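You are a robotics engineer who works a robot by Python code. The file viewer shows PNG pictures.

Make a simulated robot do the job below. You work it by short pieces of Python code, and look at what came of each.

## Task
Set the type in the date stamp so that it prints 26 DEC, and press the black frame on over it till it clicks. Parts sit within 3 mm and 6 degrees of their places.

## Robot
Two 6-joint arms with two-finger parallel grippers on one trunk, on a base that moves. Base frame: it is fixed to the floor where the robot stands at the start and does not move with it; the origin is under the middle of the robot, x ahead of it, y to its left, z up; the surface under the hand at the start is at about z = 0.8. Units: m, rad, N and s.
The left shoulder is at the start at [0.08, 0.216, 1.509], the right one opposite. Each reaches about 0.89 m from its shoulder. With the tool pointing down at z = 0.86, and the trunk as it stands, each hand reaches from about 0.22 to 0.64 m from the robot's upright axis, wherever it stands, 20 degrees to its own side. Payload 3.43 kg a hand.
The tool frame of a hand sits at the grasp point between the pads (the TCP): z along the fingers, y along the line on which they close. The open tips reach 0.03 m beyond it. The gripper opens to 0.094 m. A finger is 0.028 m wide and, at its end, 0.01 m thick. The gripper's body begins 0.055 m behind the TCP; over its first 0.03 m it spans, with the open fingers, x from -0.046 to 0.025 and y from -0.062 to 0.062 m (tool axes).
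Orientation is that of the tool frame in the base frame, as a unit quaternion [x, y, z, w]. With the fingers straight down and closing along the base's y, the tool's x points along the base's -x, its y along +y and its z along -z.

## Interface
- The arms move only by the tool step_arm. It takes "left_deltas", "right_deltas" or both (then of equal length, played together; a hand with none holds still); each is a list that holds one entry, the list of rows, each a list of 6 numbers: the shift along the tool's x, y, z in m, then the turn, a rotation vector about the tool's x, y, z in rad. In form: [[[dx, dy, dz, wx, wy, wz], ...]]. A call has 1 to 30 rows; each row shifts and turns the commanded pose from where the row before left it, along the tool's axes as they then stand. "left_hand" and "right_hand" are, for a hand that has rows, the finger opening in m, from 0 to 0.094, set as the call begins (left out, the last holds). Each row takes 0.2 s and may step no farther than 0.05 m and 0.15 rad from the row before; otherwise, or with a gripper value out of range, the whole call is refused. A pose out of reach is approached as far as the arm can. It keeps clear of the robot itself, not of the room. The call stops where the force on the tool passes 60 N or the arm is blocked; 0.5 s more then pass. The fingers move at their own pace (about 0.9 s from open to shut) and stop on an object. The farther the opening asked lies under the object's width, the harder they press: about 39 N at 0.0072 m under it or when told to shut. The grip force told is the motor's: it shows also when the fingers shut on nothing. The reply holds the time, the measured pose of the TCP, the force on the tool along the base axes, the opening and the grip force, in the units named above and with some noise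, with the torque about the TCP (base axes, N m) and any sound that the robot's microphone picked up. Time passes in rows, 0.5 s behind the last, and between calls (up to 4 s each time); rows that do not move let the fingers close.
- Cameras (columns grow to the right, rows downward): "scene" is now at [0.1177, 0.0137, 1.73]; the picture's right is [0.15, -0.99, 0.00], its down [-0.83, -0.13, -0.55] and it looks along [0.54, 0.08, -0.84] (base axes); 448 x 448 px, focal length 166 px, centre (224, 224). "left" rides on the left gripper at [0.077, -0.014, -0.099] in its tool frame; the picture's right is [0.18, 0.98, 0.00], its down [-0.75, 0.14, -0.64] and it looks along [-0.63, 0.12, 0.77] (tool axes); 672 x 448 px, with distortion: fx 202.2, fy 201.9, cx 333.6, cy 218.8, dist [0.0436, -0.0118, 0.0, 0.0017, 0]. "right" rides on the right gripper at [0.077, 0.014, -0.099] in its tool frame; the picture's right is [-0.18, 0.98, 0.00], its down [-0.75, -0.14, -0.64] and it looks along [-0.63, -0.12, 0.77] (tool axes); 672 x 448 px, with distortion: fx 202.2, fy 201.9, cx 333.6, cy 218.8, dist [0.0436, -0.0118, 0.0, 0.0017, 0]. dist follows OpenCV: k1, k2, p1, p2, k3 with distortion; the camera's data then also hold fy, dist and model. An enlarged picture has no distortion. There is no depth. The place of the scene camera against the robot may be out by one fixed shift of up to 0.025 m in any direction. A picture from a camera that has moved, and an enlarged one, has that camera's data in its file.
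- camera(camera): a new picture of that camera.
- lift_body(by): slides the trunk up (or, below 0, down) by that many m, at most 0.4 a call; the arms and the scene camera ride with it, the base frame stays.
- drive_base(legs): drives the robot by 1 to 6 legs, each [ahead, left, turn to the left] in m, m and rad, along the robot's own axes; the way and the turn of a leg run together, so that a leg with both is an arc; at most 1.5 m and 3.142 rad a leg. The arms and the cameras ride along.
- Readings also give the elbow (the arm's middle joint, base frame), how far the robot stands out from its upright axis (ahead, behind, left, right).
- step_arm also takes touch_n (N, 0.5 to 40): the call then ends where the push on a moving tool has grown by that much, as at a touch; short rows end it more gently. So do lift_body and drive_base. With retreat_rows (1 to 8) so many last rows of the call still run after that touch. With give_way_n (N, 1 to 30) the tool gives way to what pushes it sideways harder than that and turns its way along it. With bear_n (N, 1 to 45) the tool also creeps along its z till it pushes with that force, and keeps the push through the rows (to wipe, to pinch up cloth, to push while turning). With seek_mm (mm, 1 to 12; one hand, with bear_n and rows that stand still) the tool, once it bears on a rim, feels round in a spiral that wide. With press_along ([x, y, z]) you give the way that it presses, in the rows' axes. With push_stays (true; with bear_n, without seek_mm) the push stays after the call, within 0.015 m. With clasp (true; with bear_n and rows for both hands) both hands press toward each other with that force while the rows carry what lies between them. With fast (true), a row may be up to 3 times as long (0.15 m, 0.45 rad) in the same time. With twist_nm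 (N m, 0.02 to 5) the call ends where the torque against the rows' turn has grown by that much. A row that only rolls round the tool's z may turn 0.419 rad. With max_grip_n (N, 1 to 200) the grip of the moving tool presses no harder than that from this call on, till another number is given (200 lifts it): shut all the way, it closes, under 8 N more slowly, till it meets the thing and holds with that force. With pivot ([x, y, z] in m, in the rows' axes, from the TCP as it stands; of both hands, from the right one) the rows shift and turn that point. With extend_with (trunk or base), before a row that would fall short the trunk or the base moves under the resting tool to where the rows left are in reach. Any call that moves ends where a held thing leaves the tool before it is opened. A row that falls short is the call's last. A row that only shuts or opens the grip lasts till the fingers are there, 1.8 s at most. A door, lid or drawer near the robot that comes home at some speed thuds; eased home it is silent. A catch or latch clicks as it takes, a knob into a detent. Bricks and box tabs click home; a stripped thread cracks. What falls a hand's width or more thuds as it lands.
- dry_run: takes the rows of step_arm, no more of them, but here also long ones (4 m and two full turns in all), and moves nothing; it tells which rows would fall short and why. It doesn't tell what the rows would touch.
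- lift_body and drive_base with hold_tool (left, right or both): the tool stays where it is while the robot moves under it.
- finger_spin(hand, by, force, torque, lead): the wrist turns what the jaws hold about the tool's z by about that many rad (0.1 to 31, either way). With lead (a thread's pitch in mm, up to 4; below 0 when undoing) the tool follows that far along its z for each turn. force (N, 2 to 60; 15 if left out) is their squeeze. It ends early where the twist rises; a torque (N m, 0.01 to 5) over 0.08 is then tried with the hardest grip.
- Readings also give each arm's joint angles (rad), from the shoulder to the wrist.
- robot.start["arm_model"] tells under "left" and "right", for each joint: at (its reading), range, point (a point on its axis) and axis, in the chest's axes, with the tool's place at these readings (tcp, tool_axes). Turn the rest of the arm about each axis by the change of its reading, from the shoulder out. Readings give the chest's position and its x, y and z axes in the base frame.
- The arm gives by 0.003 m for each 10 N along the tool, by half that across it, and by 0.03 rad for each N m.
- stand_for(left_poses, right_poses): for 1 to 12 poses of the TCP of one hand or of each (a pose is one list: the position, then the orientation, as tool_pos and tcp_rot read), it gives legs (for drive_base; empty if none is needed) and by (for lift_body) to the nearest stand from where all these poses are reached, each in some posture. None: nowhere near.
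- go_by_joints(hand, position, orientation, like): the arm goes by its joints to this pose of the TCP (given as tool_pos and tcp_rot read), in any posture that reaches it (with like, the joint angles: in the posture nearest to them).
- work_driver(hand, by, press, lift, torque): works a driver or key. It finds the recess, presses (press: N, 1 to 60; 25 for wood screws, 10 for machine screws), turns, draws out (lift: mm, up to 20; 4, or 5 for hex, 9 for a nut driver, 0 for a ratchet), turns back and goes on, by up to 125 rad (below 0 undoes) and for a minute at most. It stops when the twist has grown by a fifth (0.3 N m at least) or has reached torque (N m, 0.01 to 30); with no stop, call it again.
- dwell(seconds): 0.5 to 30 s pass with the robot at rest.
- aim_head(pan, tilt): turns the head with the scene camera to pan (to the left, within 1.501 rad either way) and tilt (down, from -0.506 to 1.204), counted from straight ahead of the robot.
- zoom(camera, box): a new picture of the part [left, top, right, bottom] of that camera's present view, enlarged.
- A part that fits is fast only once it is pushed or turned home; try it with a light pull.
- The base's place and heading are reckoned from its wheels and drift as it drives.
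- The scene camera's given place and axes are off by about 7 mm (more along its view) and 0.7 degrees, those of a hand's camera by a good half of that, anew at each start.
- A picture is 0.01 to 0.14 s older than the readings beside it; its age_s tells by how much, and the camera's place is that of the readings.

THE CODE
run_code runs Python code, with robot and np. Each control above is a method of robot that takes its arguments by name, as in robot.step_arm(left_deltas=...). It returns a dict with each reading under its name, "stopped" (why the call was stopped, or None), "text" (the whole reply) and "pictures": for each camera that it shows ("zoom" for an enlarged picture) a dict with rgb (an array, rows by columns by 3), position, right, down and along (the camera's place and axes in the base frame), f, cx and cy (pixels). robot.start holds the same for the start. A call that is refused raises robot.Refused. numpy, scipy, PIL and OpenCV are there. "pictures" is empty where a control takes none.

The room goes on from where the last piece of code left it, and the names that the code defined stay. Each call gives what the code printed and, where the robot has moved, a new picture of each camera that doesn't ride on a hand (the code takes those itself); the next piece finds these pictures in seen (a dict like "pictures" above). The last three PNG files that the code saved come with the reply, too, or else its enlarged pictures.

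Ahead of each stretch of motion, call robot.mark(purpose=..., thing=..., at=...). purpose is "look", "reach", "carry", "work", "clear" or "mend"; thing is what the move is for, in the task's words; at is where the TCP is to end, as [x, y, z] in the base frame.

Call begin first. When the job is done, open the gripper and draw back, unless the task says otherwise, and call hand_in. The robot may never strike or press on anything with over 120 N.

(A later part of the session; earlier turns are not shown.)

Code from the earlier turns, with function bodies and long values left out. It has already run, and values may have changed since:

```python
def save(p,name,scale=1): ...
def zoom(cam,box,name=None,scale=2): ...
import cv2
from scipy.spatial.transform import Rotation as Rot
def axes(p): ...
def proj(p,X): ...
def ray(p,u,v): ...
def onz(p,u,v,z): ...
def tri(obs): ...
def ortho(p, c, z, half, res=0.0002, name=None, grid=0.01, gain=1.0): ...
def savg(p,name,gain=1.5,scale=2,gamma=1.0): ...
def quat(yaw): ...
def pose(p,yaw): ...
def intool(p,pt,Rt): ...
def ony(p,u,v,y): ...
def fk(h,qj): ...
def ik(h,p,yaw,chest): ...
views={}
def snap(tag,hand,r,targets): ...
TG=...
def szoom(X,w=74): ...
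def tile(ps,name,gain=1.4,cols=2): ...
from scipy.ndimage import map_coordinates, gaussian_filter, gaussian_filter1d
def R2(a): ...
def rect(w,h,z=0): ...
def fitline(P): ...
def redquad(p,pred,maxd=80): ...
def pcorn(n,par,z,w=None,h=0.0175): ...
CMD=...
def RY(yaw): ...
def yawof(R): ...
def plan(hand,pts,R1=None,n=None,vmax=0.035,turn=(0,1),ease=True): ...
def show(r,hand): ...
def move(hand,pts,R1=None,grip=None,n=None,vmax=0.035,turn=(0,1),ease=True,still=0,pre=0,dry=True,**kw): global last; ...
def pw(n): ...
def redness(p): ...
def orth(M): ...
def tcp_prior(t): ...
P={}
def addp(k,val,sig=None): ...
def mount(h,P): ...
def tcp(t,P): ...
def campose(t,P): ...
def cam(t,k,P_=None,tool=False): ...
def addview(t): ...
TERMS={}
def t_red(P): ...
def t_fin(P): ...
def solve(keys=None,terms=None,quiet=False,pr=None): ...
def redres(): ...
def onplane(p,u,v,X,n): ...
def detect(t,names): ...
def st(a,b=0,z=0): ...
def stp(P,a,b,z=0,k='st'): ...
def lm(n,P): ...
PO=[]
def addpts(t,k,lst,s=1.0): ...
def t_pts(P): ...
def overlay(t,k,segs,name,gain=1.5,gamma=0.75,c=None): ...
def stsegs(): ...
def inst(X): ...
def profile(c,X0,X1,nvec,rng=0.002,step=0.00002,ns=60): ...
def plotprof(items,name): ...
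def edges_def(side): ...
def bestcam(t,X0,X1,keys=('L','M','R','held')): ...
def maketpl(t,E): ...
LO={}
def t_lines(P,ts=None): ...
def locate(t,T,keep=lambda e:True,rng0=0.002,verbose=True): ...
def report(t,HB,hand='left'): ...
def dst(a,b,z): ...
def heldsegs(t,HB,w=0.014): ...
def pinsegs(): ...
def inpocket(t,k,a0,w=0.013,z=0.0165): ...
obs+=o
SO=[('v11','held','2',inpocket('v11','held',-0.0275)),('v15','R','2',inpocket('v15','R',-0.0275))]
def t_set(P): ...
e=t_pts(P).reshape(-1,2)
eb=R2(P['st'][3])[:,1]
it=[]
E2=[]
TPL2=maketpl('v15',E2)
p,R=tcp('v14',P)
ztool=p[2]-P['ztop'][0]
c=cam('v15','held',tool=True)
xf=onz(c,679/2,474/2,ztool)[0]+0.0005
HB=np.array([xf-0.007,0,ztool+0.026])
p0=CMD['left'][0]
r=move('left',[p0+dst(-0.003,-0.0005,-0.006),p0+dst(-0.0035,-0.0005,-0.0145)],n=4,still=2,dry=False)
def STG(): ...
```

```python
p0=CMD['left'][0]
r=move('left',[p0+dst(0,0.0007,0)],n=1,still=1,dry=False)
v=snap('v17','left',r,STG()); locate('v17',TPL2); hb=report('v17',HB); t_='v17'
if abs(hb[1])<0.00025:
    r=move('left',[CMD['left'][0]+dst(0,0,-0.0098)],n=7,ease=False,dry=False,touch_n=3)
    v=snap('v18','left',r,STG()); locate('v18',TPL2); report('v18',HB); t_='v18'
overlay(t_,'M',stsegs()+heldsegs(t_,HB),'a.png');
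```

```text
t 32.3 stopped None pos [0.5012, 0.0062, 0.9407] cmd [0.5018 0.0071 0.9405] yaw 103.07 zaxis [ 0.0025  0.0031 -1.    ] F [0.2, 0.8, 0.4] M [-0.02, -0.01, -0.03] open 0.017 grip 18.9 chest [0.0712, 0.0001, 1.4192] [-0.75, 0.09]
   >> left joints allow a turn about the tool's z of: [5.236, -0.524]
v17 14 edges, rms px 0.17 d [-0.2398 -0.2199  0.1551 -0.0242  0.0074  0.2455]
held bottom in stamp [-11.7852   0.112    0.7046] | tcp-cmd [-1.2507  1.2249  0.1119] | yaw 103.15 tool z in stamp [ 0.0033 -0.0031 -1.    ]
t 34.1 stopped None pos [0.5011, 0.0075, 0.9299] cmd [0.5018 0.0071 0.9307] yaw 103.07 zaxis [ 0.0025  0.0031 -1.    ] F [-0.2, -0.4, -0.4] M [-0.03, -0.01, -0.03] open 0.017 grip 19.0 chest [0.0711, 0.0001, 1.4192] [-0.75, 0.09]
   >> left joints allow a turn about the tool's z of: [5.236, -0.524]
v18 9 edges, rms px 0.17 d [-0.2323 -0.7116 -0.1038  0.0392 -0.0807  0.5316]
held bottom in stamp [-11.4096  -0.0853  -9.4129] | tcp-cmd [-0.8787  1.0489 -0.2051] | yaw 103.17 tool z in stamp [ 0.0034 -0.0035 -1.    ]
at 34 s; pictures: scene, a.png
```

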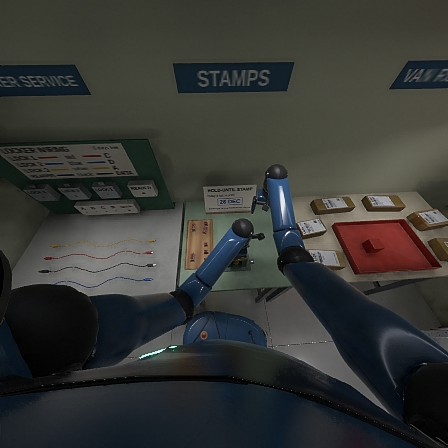

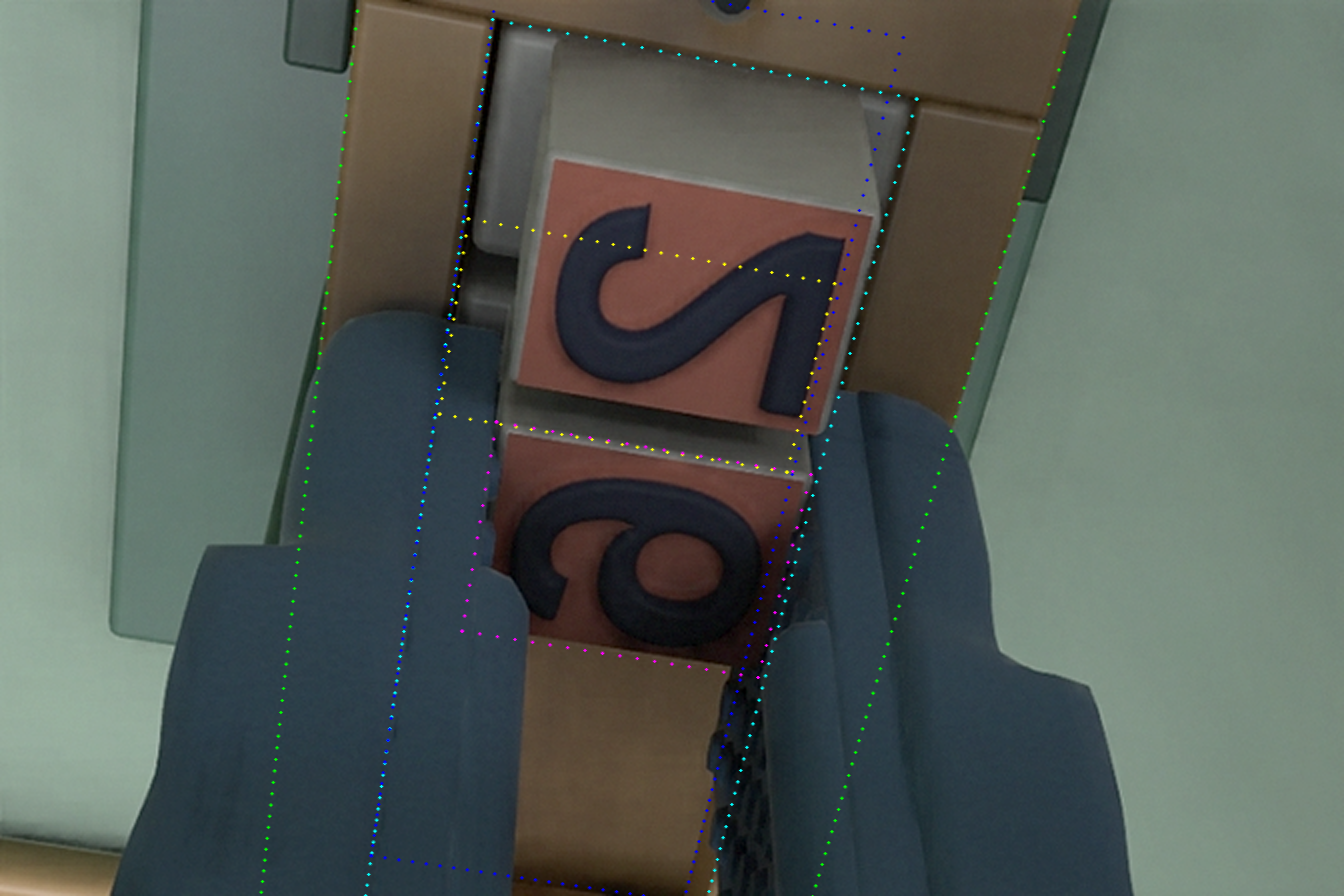

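```python
r=move('left',[CMD['left'][0]+dst(-0.0026,0,-0.0002)],n=3,ease=False,still=2,dry=False)
v=snap('v19','left',r,STG()); locate('v19',TPL2); report('v19',HB)
overlay('v19','M',stsegs()[:2],'a.png');
```

```text
t 35.1 stopped None pos [0.5009, 0.0042, 0.9299] cmd [0.5024 0.0046 0.9305] yaw 103.07 zaxis [ 0.0025  0.0031 -1.    ] F [0.4, 1.4, 0.9] M [0.05, -0.02, 0.0] open 0.017 grip 19.5 chest [0.0712, 0.0005, 1.4192] [-0.75, 0.09]
   >> left_mean force: [0.86, 1.38, 0.71]
   >> right_mean force: [0.01, 0.2, 0.08]
   >> left joints allow a turn about the tool's z of: [5.236, -0.524]
v19 9 edges, rms px 0.15 d [ 0.5413 -0.2569 -0.0987 -0.0146 -0.1287  0.2012]
held bottom in stamp [-13.7263   0.1339  -9.4326] | tcp-cmd [-0.619   1.3096 -0.0212] | yaw 103.19 tool z in stamp [ 0.0039 -0.0044 -1.    ]
at 35 s; pictures: scene, a.png
```

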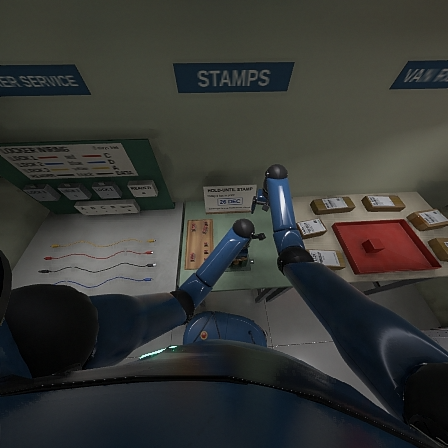

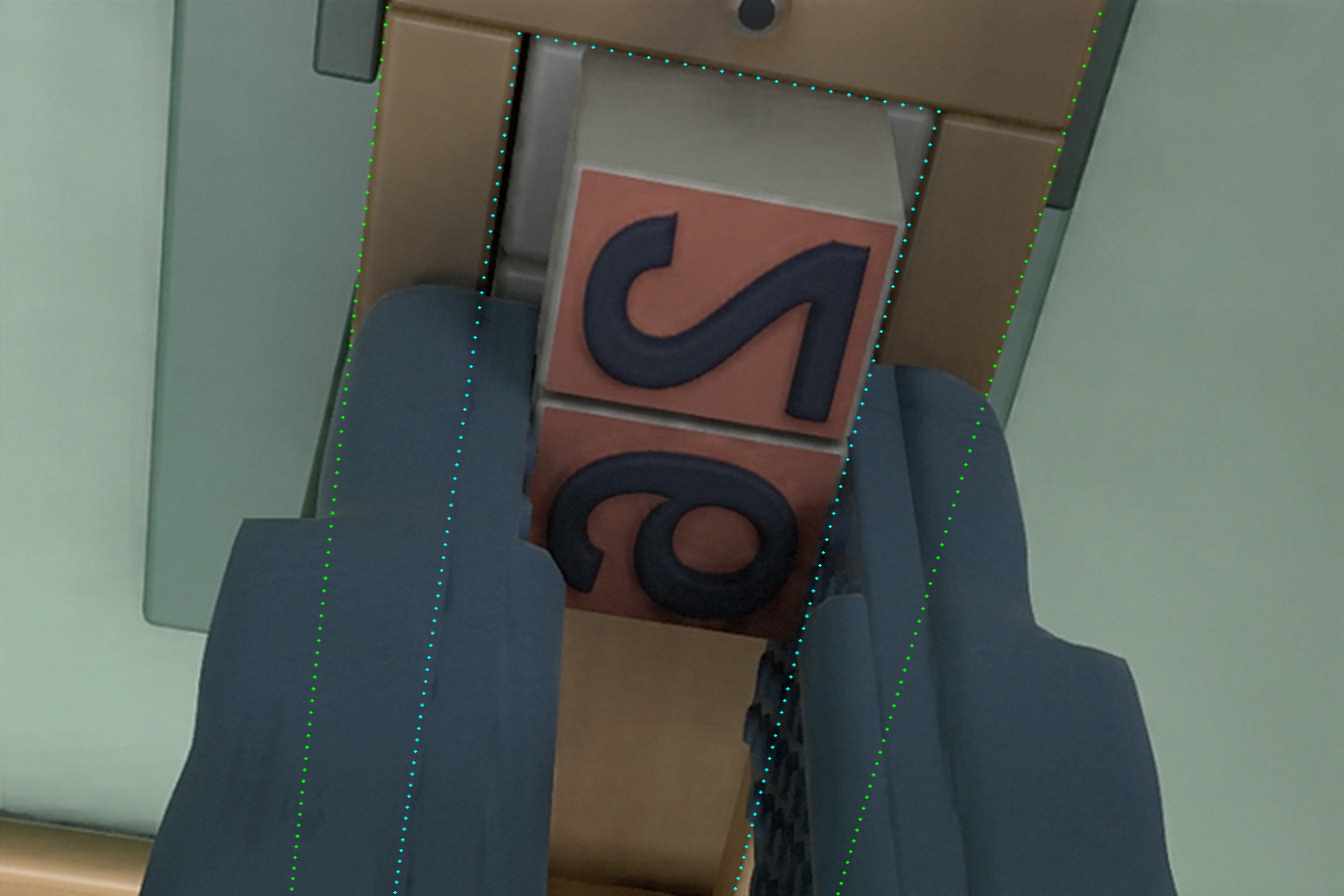

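```python
robot.mark(purpose="clear",thing="type piece 6",at=[0.502,0.005,0.958])
r=move('left',[CMD['left'][0]],grip=0.034,n=1,dry=False)
v=snap('v20','left',r,STG()); locate('v20',TPL2)
overlay('v20','held',stsegs()[:2]+pinsegs(),'a.png')
q2=inpocket('v20','M',-0.0275,z=P['zs'][0]); q6=inpocket('v20','M',-0.0136,z=P['zs'][0])
ERR=np.array([-0.0018,0.0002,0.0])
pd=P['p_DEC']; gd=np.r_[pd[:2],P['ztop'][0]+0.018]; print(gd)
p0=CMD['left'][0]; h=gd-ERR+[0,0,0.03]
pts=[p0+[0,0,0.029],(0.52,0.03,0.96),(0.62,0.16,0.955),h+[0,0,0.035],h]
rows,Q,_=plan('left',pts,RY(pd[2]),turn=(0.08,0.92)); print(Q)
d=move('left',pts,RY(pd[2]),turn=(0.08,0.92),dry='only')
```

```text
t 35.9 stopped None pos [0.5011, 0.0041, 0.9295] cmd [0.5024 0.0046 0.9305] yaw 103.16 zaxis [ 0.0047 -0.0037 -1.    ] F [-0.7, 1.1, 0.9] M [-0.02, -0.02, 0.01] open 0.0341 grip 0.1 chest [0.0712, -0.0001, 1.4192] [-0.75, 0.09]
   >> left_mean force: [0.26, 0.6, 0.5]
   >> right_mean force: [-0.13, -0.14, -0.12]
   >> left joints allow a turn about the tool's z of: [5.236, -0.524]
v20 10 edges, rms px 0.20 d [ 0.4773 -0.3029  0.4997  0.0031 -0.0153 -0.0263]
face corners [[-21.16, 8.81], [-34.19, 8.8], [-34.18, -8.22], [-21.15, -8.21]] centre [-27.6681   0.2969  16.6547]
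face corners [[-7.17, 8.78], [-20.18, 8.79], [-20.14, -8.23], [-7.14, -8.23]] centre [-13.6539   0.2753  16.6547]
[0.6573 0.2055 0.8473]
[[0.5024 0.0046 0.9305]
 [0.5025 0.0046 0.9339]
 [0.503  0.0054 0.9435]
 [0.5066 0.0106 0.9568]
 [0.5169 0.0252 0.9597]
 [0.529  0.0414 0.9594]
 [0.5413 0.0576 0.9589]
 [0.5537 0.0738 0.9583]
 [0.5661 0.0899 0.9577]
 [0.5785 0.1061 0.9569]
 [0.591  0.1221 0.9554]
 [0.6034 0.138  0.9529]
 [0.6158 0.1537 0.949 ]
 [0.628  0.1689 0.9431]
 [0.6395 0.1827 0.9336]
 [0.6493 0.1939 0.9201]
 [0.6556 0.2013 0.9044]
 [0.6584 0.2045 0.8901]
 [0.659  0.2053 0.8806]
 [0.6591 0.2053 0.8773]]
dry: 19 rows; every row is in reach
at 36 s; pictures: scene, a.png
```

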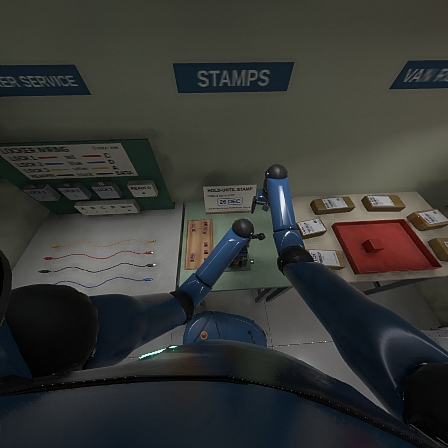

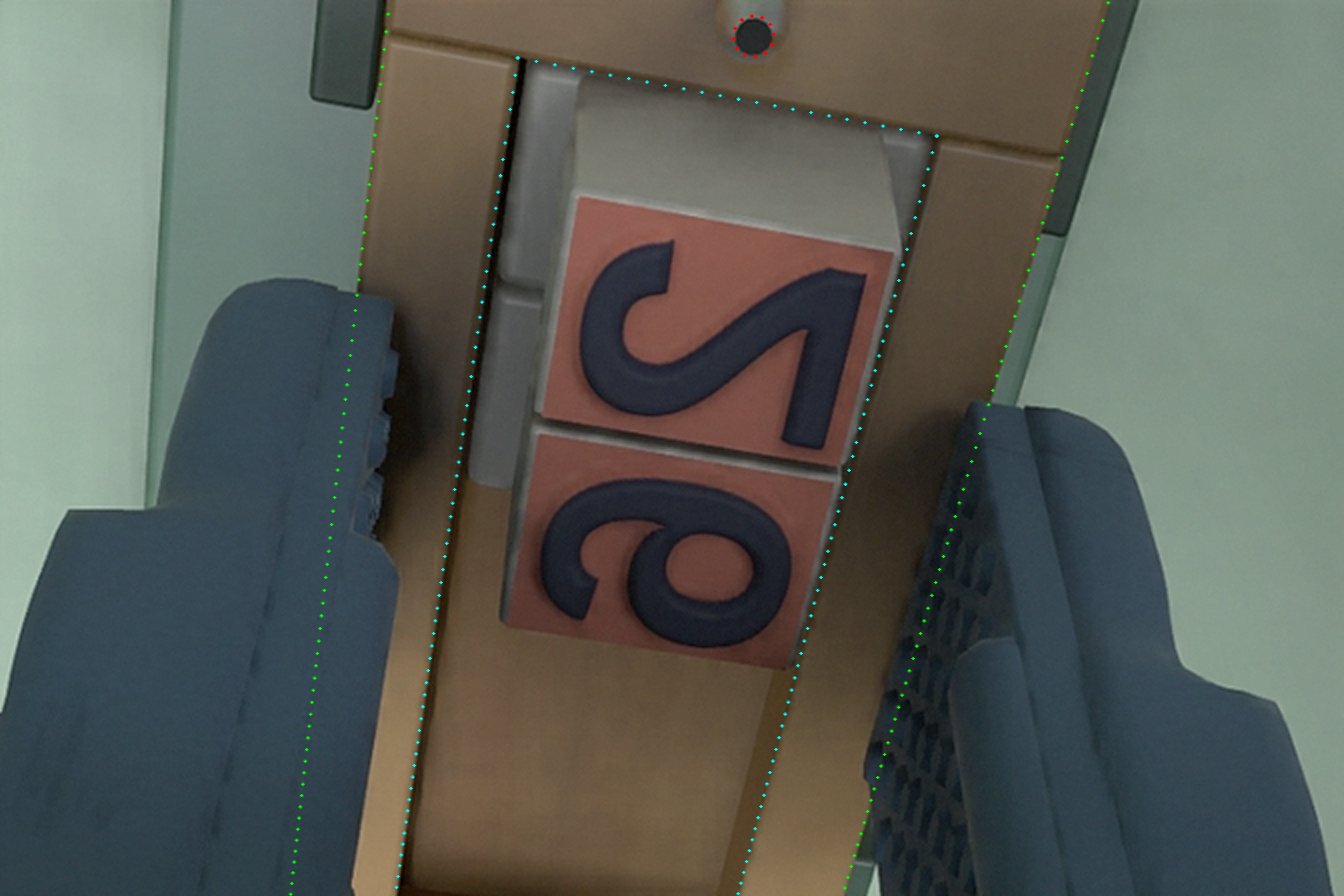

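```python
robot.mark(purpose="reach",thing="type piece DEC",at=[0.657,0.2055,0.847])
r=move('left',pts,RY(pd[2]),turn=(0.08,0.92),dry=False)
v=snap('v21','left',r,{k:TG[k] for k in ('DEC','OCT','3')}); savg(v['full'],'b.png',1.2,1.5); savg(v['z']['DEC'],'a.png',1.5,1.5,0.75)
addview('v21'); o=detect('v21',['DEC','3','OCT']); print([(x[1],x[2]) for x in o]); obs+=o
solve(keys=['d_v21'],terms=['red'],quiet=True); print(redres()[-len(o):]); p,R=tcp('v21',P); print(p,'err',(p-CMD['left'][0])*1000,yawof(Rot.from_matrix(R)),R[:,2]); print('piece top in tool',R.T@(np.r_[P['p_DEC'][:2],P['ztop']]-p)*1000)
sc=seen['scene']; savg(szoom((0.55,0,0.86),50),'c.png',1.6)
```

```text
t 40.2 stopped None pos [0.6582, 0.2037, 0.8773] cmd [0.6591 0.2053 0.8773] yaw -4.13 zaxis [ 0.  0. -1.] F [1.3, 0.4, 0.1] M [0.0, -0.02, -0.02] open 0.0341 grip 0.2 chest [0.0713, 0.0002, 1.4192] [-0.75, 0.09]
   >> left joints allow a turn about the tool's z of: [2.967, -2.967]
[('DEC', 'DEC'), ('OCT', 'OCT')]
[('v21', 'DEC', 0.26), ('v21', 'OCT', 0.11)]
[0.6583 0.2048 0.8773] err [-0.7469 -0.5233  0.0297] -4.141334737646273 [-0.0013  0.0005 -1.    ]
piece top in tool [ 1.0375  0.626  48.0314]
at 40 s; pictures: scene, b.png, a.png, c.png
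```

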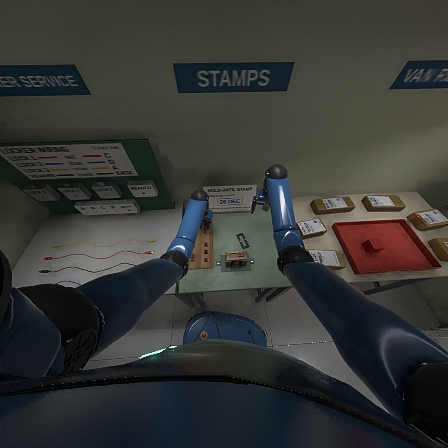

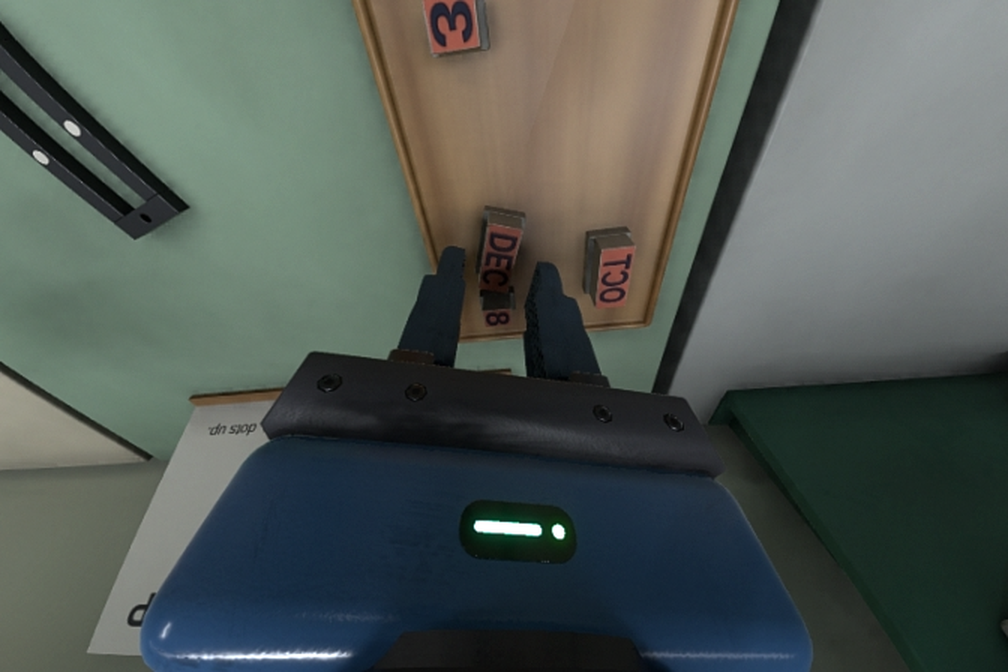

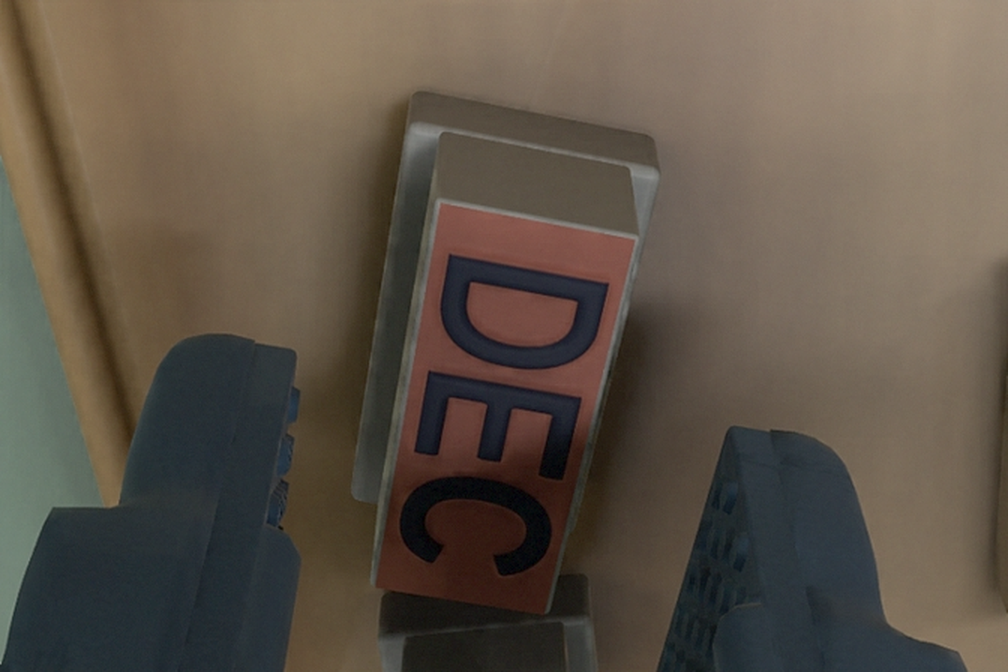

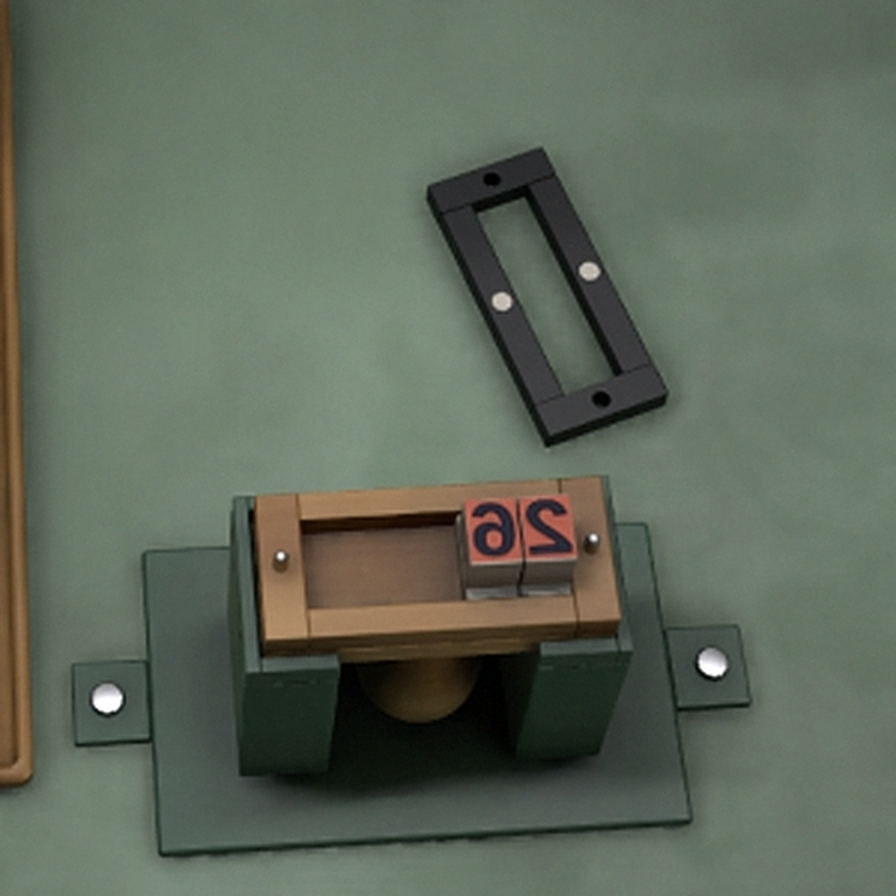

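```python
views['s2']=dict(hand='scene',full=sc,z={'stamp':szoom((0.55,0,0.86),50)})
r=move('left',[gd-ERR+[0,0.0003,0]],n=4,dry=False)
v=snap('v22','left',r,{k:TG[k] for k in ('DEC','OCT')}); savg(v['z']['DEC'],'a.png',1.5,1.5,0.75)
addview('v22'); o=detect('v22',['DEC','OCT']); print([(x[1],x[2]) for x in o]); obs+=o
solve(keys=['d_v22','d_v21','p_DEC'],terms=['red'],pr=['p_DEC']); print(redres()[-len(o):]); p,R=tcp('v22',P); print(p,'err',(p-CMD['left'][0])*1000,yawof(Rot.from_matrix(R)),R[:,2]); print('piece top in tool',R.T@(np.r_[P['p_DEC'][:2],P['ztop']]-p)*1000)
```

```text
t 41.3 stopped None pos [0.6593, 0.2057, 0.8459] cmd [0.6591 0.2056 0.8473] yaw -4.13 zaxis [ 0.  0. -1.] F [-0.8, 0.3, 0.1] M [0.01, -0.01, 0.01] open 0.0341 grip 0.0 chest [0.0714, 0.0002, 1.4192] [-0.75, 0.09]
   >> left joints allow a turn about the tool's z of: [2.967, -2.967]
[('DEC', 'DEC'), ('OCT', 'OCT')]
{'red': 0.39}
p_DEC [ 0.65725  0.20552 -4.41397] +- [0.     0.0001 0.0749]
[('v22', 'DEC', 0.16), ('v22', 'OCT', 0.13)]
[0.6586 0.2053 0.8468] err [-0.4414 -0.3325 -0.4704] -4.106105220662618 [-0.0018  0.0007 -1.    ]
piece top in tool [ 1.3449  0.1213 17.5322]
at 41 s; pictures: scene, a.png
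```

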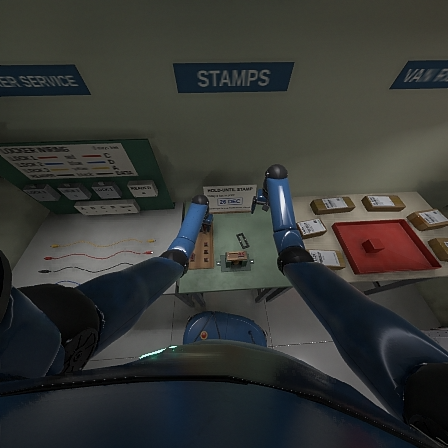

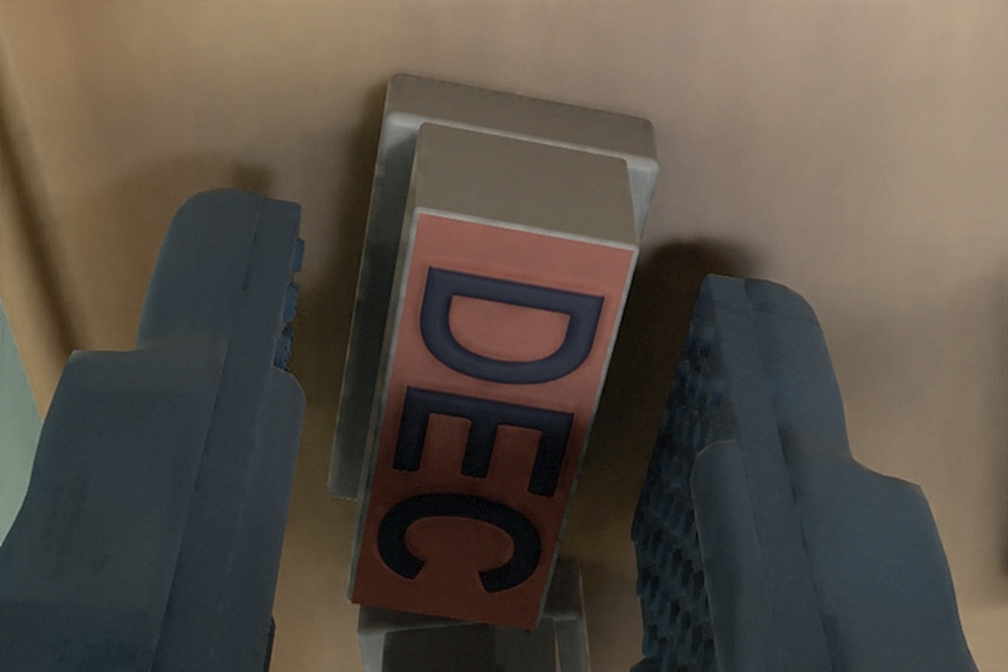

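```python
r=move('left',[CMD['left'][0]],grip=0.0,n=1,dry=False,max_grip_n=22)
v=snap('v23','left',r,{k:TG[k] for k in ('DEC','OCT')}); savg(v['z']['DEC'],'a.png',1.5,2,0.75)
addview('v23'); o=detect('v23',['OCT']); obs+=o
solve(keys=['d_v23'],terms=['red'],quiet=True); p,R=tcp('v23',P); print(p,R[:,2],'piece top in tool',R.T@(np.r_[P['p_DEC'][:2],P['ztop']]-p)*1000)
def stortho(c,z,a0,a1,b0,b1,res=0.0001):
    aa=np.arange(a1,a0,-res); bb=np.arange(b0,b1,res); Bm,Am=np.meshgrid(bb,aa,indexing='ij')
    X=np.c_[Am.ravel(),Bm.ravel(),np.full(Am.size,z)]@R2(P['st'][3]).T+P['st'][:3]
    uv=(proj(c,X)-0.5).astype(np.float32)
    return cv2.remap(np.asarray(c['rgb']).astype(np.uint8),uv[:,0].reshape(Am.shape),uv[:,1].reshape(Am.shape),cv2.INTER_CUBIC)
def shift(ca,cb,z,a0,a1,b0,b1,m=0.003,res=0.00005):
    A=stortho(ca,z,a0,a1,b0,b1,res);B=stortho(cb,z,a0-m,a1+m,b0-m,b1+m,res)
    s=cv2.matchTemplate(B,A,cv2.TM_CCOEFF_NORMED); _,mx,_,l=cv2.minMaxLoc(s); return np.array([-(l[0]*res-m),l[1]*res-m])*1000,round(mx,2)
ca=cam('s1','stamp'); cb=dict(views['s2']['z']['stamp']); cb.update({k:ca[k] for k in ('position','right','down','along')})
print('left end',shift(ca,cb,0,0.028,0.044,-0.024,0.022)); print('right end',shift(ca,cb,0,-0.044,-0.037,-0.024,0.022),shift(ca,cb,0,-0.043,-0.028,0.014,0.022))
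sL=inst(onz(ca,111/2,670/2,0.805)); sR=inst(onz(ca,716/2,634/2,0.805))
for s_ in (sL,sR): print('screw',shift(ca,cb,s_[2],s_[0]-.012,s_[0]+.012,s_[1]-.012,s_[1]+.012))
```

```text
t 42.8 stopped None pos [0.6592, 0.2059, 0.8463] cmd [0.6591 0.2056 0.8473] yaw -4.13 zaxis [-0.002   0.0001 -1.    ] F [-0.1, 0.4, -0.7] M [0.0, 0.02, -0.01] open 0.0174 grip 19.4 chest [0.0713, 0.0001, 1.4192] [-0.75, 0.09]
   >> left_mean force: [0.17, 0.34, -0.17]
   >> right_mean force: [-0.07, 0.11, -0.16]
   >> left joints allow a turn about the tool's z of: [2.967, -2.967]
[0.6585 0.2054 0.8472] [-0.0037  0.0005 -1.    ] piece top in tool [ 1.1359  0.002  17.894 ]
left end (array([-0.55,  0.2 ]), 0.99)
right end (array([-0.5 ,  0.25]), 0.86) (array([-0.55,  0.2 ]), 0.99)
screw (array([-0.1 ,  0.05]), 0.99)
screw (array([ 0.05, -0.05]), 0.99)
at 43 s; pictures: scene, a.png
```

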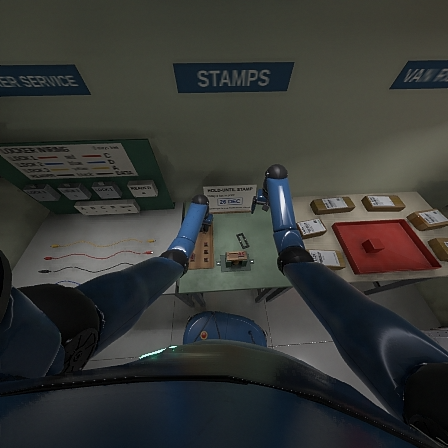

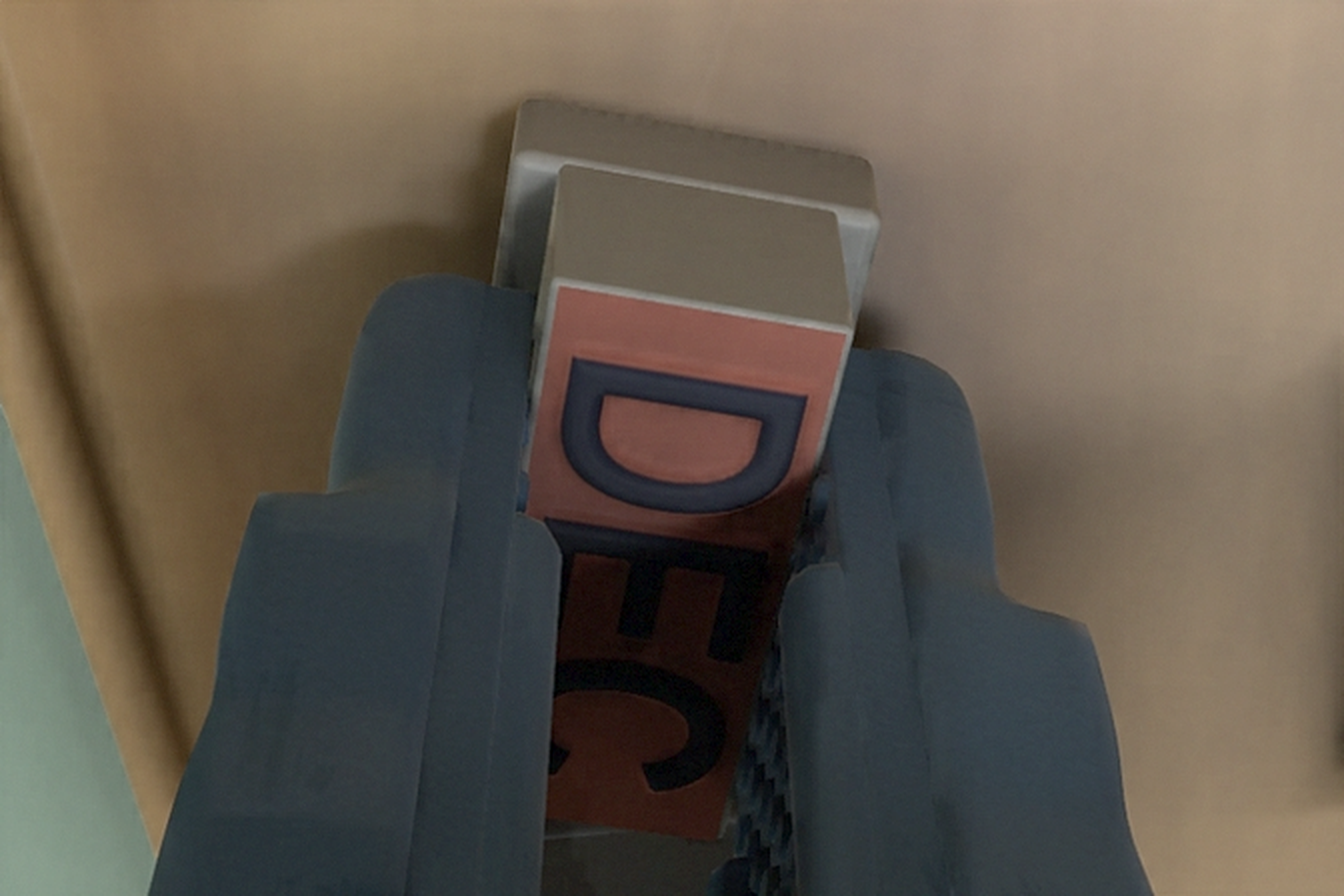

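```python
st_old=P['st'].copy()
P['st']=np.r_[stp(P,-0.0004,0.00015),P['st'][3]]; SY=P['st'][3]; ST=P['st'][:3].copy()
zc=dst(0.0033,-0.0035,-1); zw=dst(-0.0025,0.0003,-1); Rcorr=Rot.from_rotvec(np.cross(zc,zw))
robot.mark(purpose="carry",thing="type piece DEC",at=[0.497,0.0245,0.9305])
p0=CMD['left'][0]
h=st(0.014+0.0011+0.0012,-0.0013); h[2]=0.960
pts=[p0+[0,0,0.07],(0.60,0.15,0.962),(0.52,0.06,0.962),h]
d=move('left',pts,Rcorr*RY(SY),turn=(0.12,0.92),dry='only')
if d['text'].startswith('every'):
    r=move('left',pts,Rcorr*RY(SY),turn=(0.12,0.92),dry=False,still=2)
    v=snap('v24','left',r,STG()); locate('v24',TPL2,rng0=0.003); savg(v['z']['held'],'b.png',1.5,2,0.75); overlay('v24','R',stsegs()[:2]+pinsegs(),'a.png')
```

```text
dry: 20 rows; every row is in reach
t 47.2 stopped None pos [0.4948, 0.0265, 0.9591] cmd [0.4977 0.0258 0.96  ] yaw 103.24 zaxis [-0.0037 -0.0047 -1.    ] F [0.0, 0.0, 0.2] M [0.03, -0.01, -0.04] open 0.0174 grip 19.1 chest [0.0712, 0.0001, 1.4192] [-0.75, 0.09]
   >> left_mean force: [0.39, -0.52, -0.12]
   >> right_mean force: [0.03, -0.15, -0.45]
   >> left joints allow a turn about the tool's z of: [5.236, -0.698]
v24 12 edges, rms px 0.70 d [ 1.0163 -1.1542 -0.3619 -0.0166 -0.0618 -0.4699]
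at 47 s; pictures: scene, b.png, a.png
```

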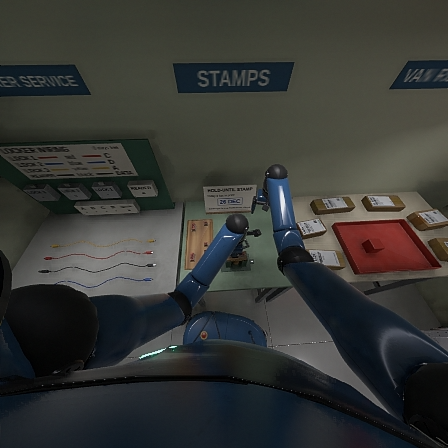

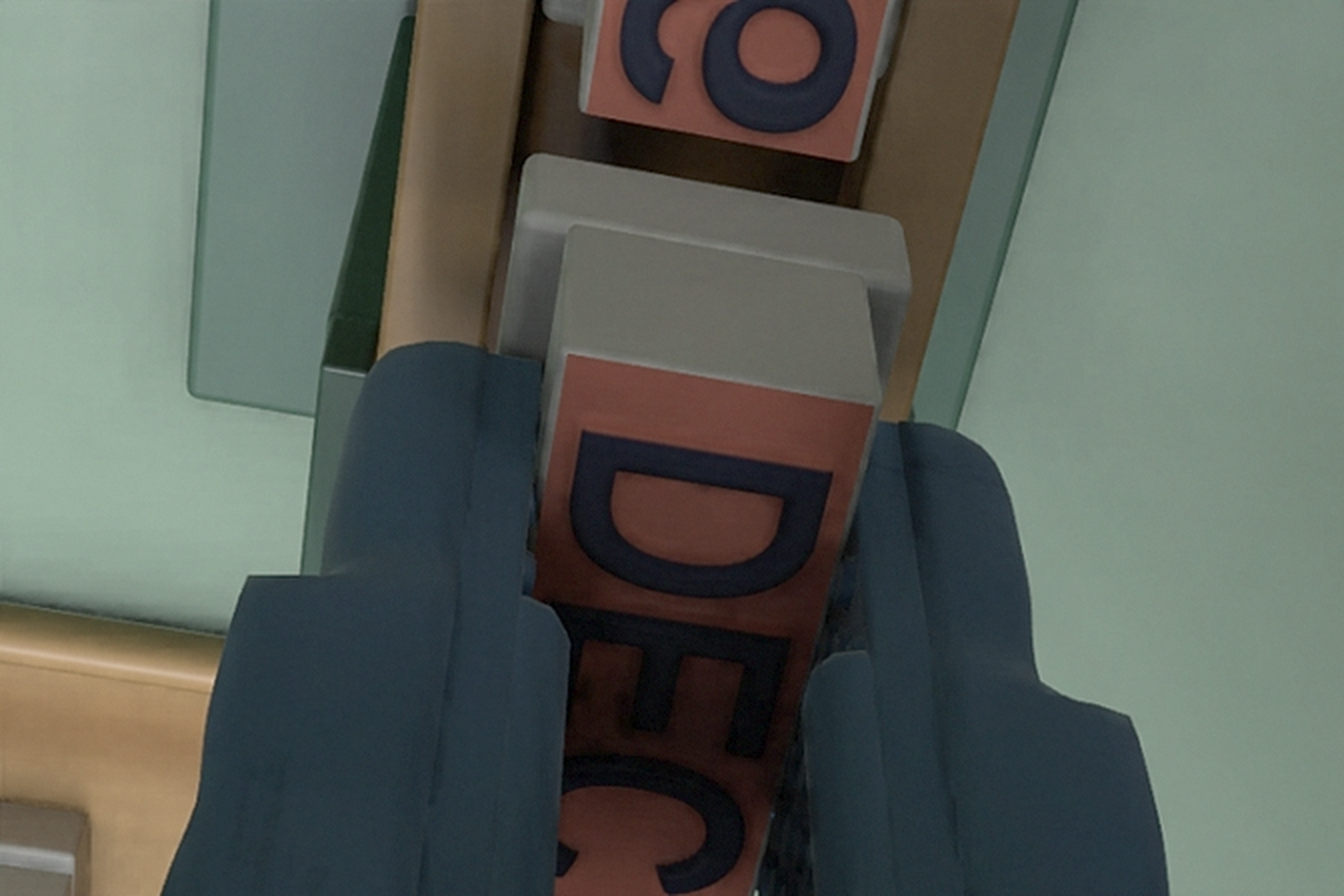

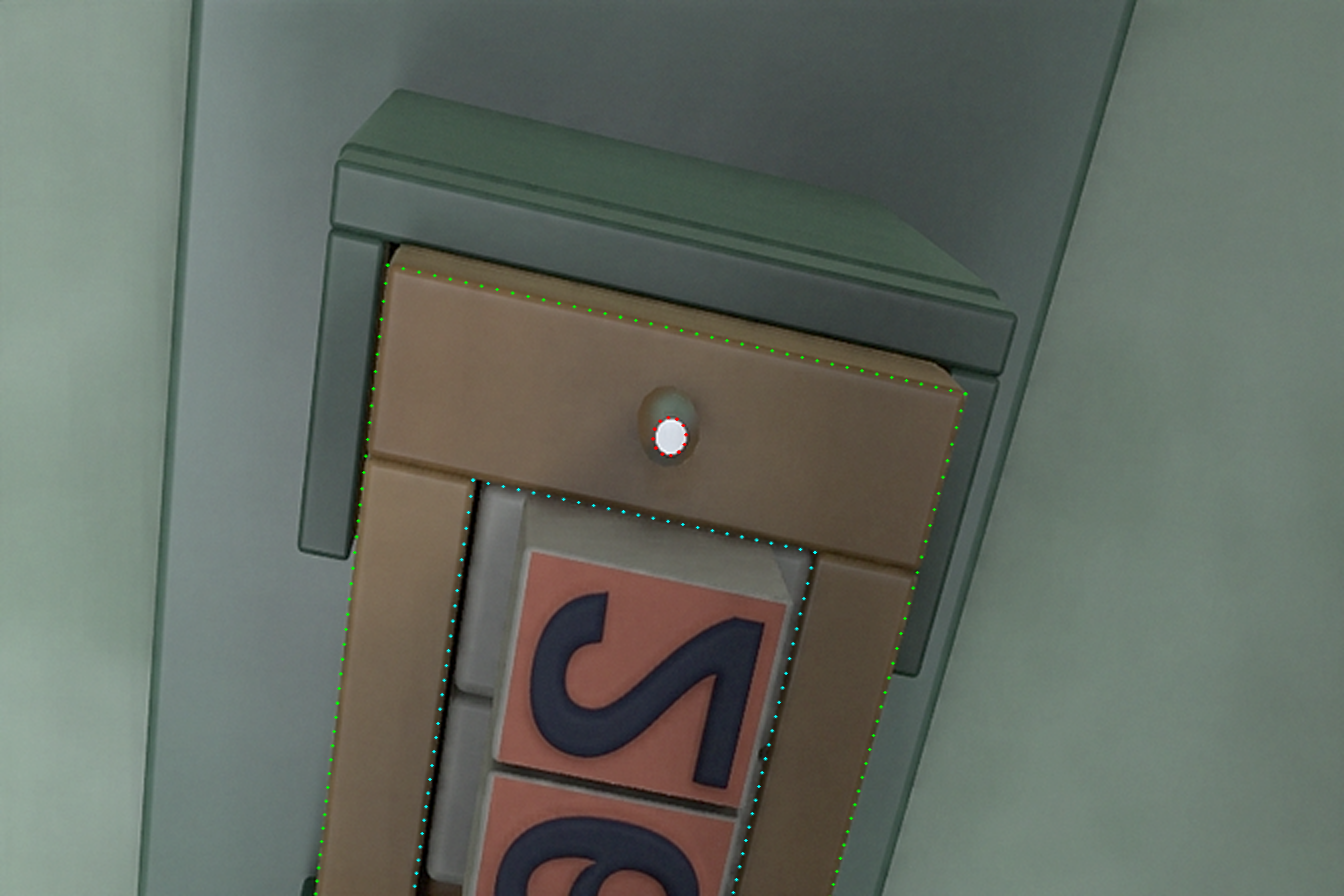

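```python
SET={'2':np.array([-0.02766,0.00029,0.0]),'6':np.array([-0.013654,0.000275,0.08])}
def setcorn(n): return pcorn(n,SET[n],P['zs'][0],P['red'][int(len(n)==3)],P['red'][2])@R2(P['st'][3]).T+P['st'][:3]
def locate2(t,T,names=('2','6'),keep=lambda e:True,rng0=0.0025):
    locate(t,T,keep=keep,rng0=rng0,verbose=False); F=[]
    for n in names:
        for k in ('M','R','L'):
            if k not in views[t]['z']: continue
            c=cam(t,k); q=redquad(c,proj(c,setcorn(n)),maxd=25)
            if q is not None: F.append((k,n,q)); break
    TERMS['_l']=lambda Q:t_lines(Q,[t])/1.5
    TERMS['_f']=lambda Q:np.concatenate([np.zeros(1)]+[((proj(cam(t,k,Q),setcorn(n))-q)/0.3).ravel() for k,n,q in F])
    solve(keys=['d_'+t],terms=['_l','_f'],quiet=True)
    print(t,len(LO[t]),[f[:2] for f in F],'rms',[round(float(np.sqrt((TERMS.pop(k)(P)**2).mean())),2) for k in ('_l','_f')],'d',P['d_'+t]*1000)
kp=lambda e: not(e[2]==1 and e[0][0]<-0.025 and abs(e[0][1])>0.015)
locate2('v24',TPL2,keep=kp)
ztool=0.0179
c=cam('v24','held',tool=True)
for uv in [(567,353),(873,404)]: print(uv,onz(c,uv[0]/2,uv[1]/2,ztool)*1000)
xf=onz(c,720/2,378.5/2,ztool)[0]+0.0005
for uv in [(540,152),(892,215),(520,185),(908,255),(563,260),(870,310)]: print(uv,onplane(c,uv[0]/2,uv[1]/2,np.array([xf,0,0]),np.array([1.,0,0]))*1000)
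c=cam('v23','DEC',tool=True)
for uv in [(559,286),(846,334),(720,839),(546,819)]: print(uv,onz(c,uv[0]/2,uv[1]/2,ztool)*1000)
HB=np.array([xf-0.02,0,ztool+0.026]); print(HB); report('v24',HB)
```

```text
v24 9 [('M', '2'), ('M', '6')] rms [0.33, 0.28] d [ 1.0475 -1.1583 -0.2848 -0.106   0.0061  0.1177]
(567, 353) [20.6148 -8.4043 17.9   ]
(873, 404) [20.7169  8.6004 17.9   ]
(540, 152) [ 21.1655 -11.1148  43.5116]
(892, 215) [21.1655 11.3143 43.682 ]
(520, 185) [ 21.1655 -12.0784  37.9114]
(908, 255) [21.1655 11.9303 37.899 ]
(563, 260) [21.1655 -9.1039 28.3943]
(870, 310) [21.1655  8.9969 28.9847]
(559, 286) [20.5816 -8.3394 17.9   ]
(846, 334) [20.673   8.7088 17.9   ]
(720, 839) [-18.3113   9.0465  17.9   ]
(546, 819) [-18.7629  -3.1289  17.9   ]
[0.0012 0.     0.0439]
held bottom in stamp [14.4823  0.3816 19.5281] | tcp-cmd [-0.5165  1.5105 -0.6994] | yaw 103.26 tool z in stamp [-0.0031  0.0039 -1.    ]
at 47 s; pictures: none, as the robot has not moved
```

```python
def tortho(c,z,x0,x1,y0,y1,res=0.00002):
    xs=np.arange(x1,x0,-res); ys=np.arange(y0,y1,res); X,Y=np.meshgrid(xs,ys,indexing='ij')
    uv=(proj(c,np.c_[X.ravel(),Y.ravel(),np.full(X.size,z)])-0.5).astype(np.float32)
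    a=cv2.remap(np.asarray(c['rgb']).astype(np.float32)[...,0],uv[:,0].reshape(X.shape),uv[:,1].reshape(X.shape),cv2.INTER_CUBIC)
    a=np.log(np.maximum(a,0)+8); return (a-gaussian_filter(a,40)).astype(np.float32)
def tshift(ca,cb,z,x0,x1,y0,y1,m=0.001,res=0.00002):
    s=cv2.matchTemplate(tortho(cb,z,x0-m,x1+m,y0-m,y1+m),tortho(ca,z,x0,x1,y0,y1),cv2.TM_CCOEFF_NORMED); _,mx,_,l=cv2.minMaxLoc(s)
    return np.array([-(l[1]*res-m),l[0]*res-m])*1000,round(mx,2)
ca=cam('v22','DEC',tool=True); cb=cam('v23','DEC',tool=True); cc=cam('v24','L',tool=True)
for x0,x1 in [(0.006,0.018),(-0.017,-0.005)]: print(tshift(ca,cb,0.0179,x0,x1,-0.002,0.0078),tshift(cb,cc,0.0179,x0,x1,-0.002,0.0078))
```

```text
(array([-0.08,  0.02]), 0.93) (array([-0.02,  0.02]), 0.93)
(array([-0.08,  0.16]), 0.86) (array([-0.06, -0.02]), 0.86)
at 47 s; pictures: none, as the robot has not moved
```

```python
HB[1]=-0.00005
r=move('left',[CMD['left'][0]+dst(-0.0003,-0.0001,-0.0182)],n=6,dry=False,touch_n=2.5,still=1)
v=snap('v25','left',r,STG()); locate2('v25',TPL2,keep=kp); hb=report('v25',HB); overlay('v25','M',stsegs()[:2]+heldsegs('v25',HB,0.04),'a.png');
```

```text
t 48.9 stopped None pos [0.4974, 0.0255, 0.9408] cmd [0.4979 0.0256 0.9418] yaw 103.24 zaxis [-0.0037 -0.0047 -1.    ] F [-0.2, -0.2, -0.4] M [-0.01, -0.03, 0.01] open 0.0174 grip 19.2 chest [0.0711, 0.0001, 1.4192] [-0.75, 0.09]
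   >> left joints allow a turn about the tool's z of: [5.236, -0.698]
v25 10 [('M', '2'), ('M', '6')] rms [0.38, 0.23] d [ 0.0963 -0.2088 -0.2458 -0.0214  0.0964 -0.2656]
held bottom in stamp [14.2097 -0.759   1.645 ] | tcp-cmd [-0.4755  0.5134 -0.3827] | yaw 103.27 tool z in stamp [-0.0034  0.0041 -1.    ]
at 49 s; pictures: scene, a.png
```

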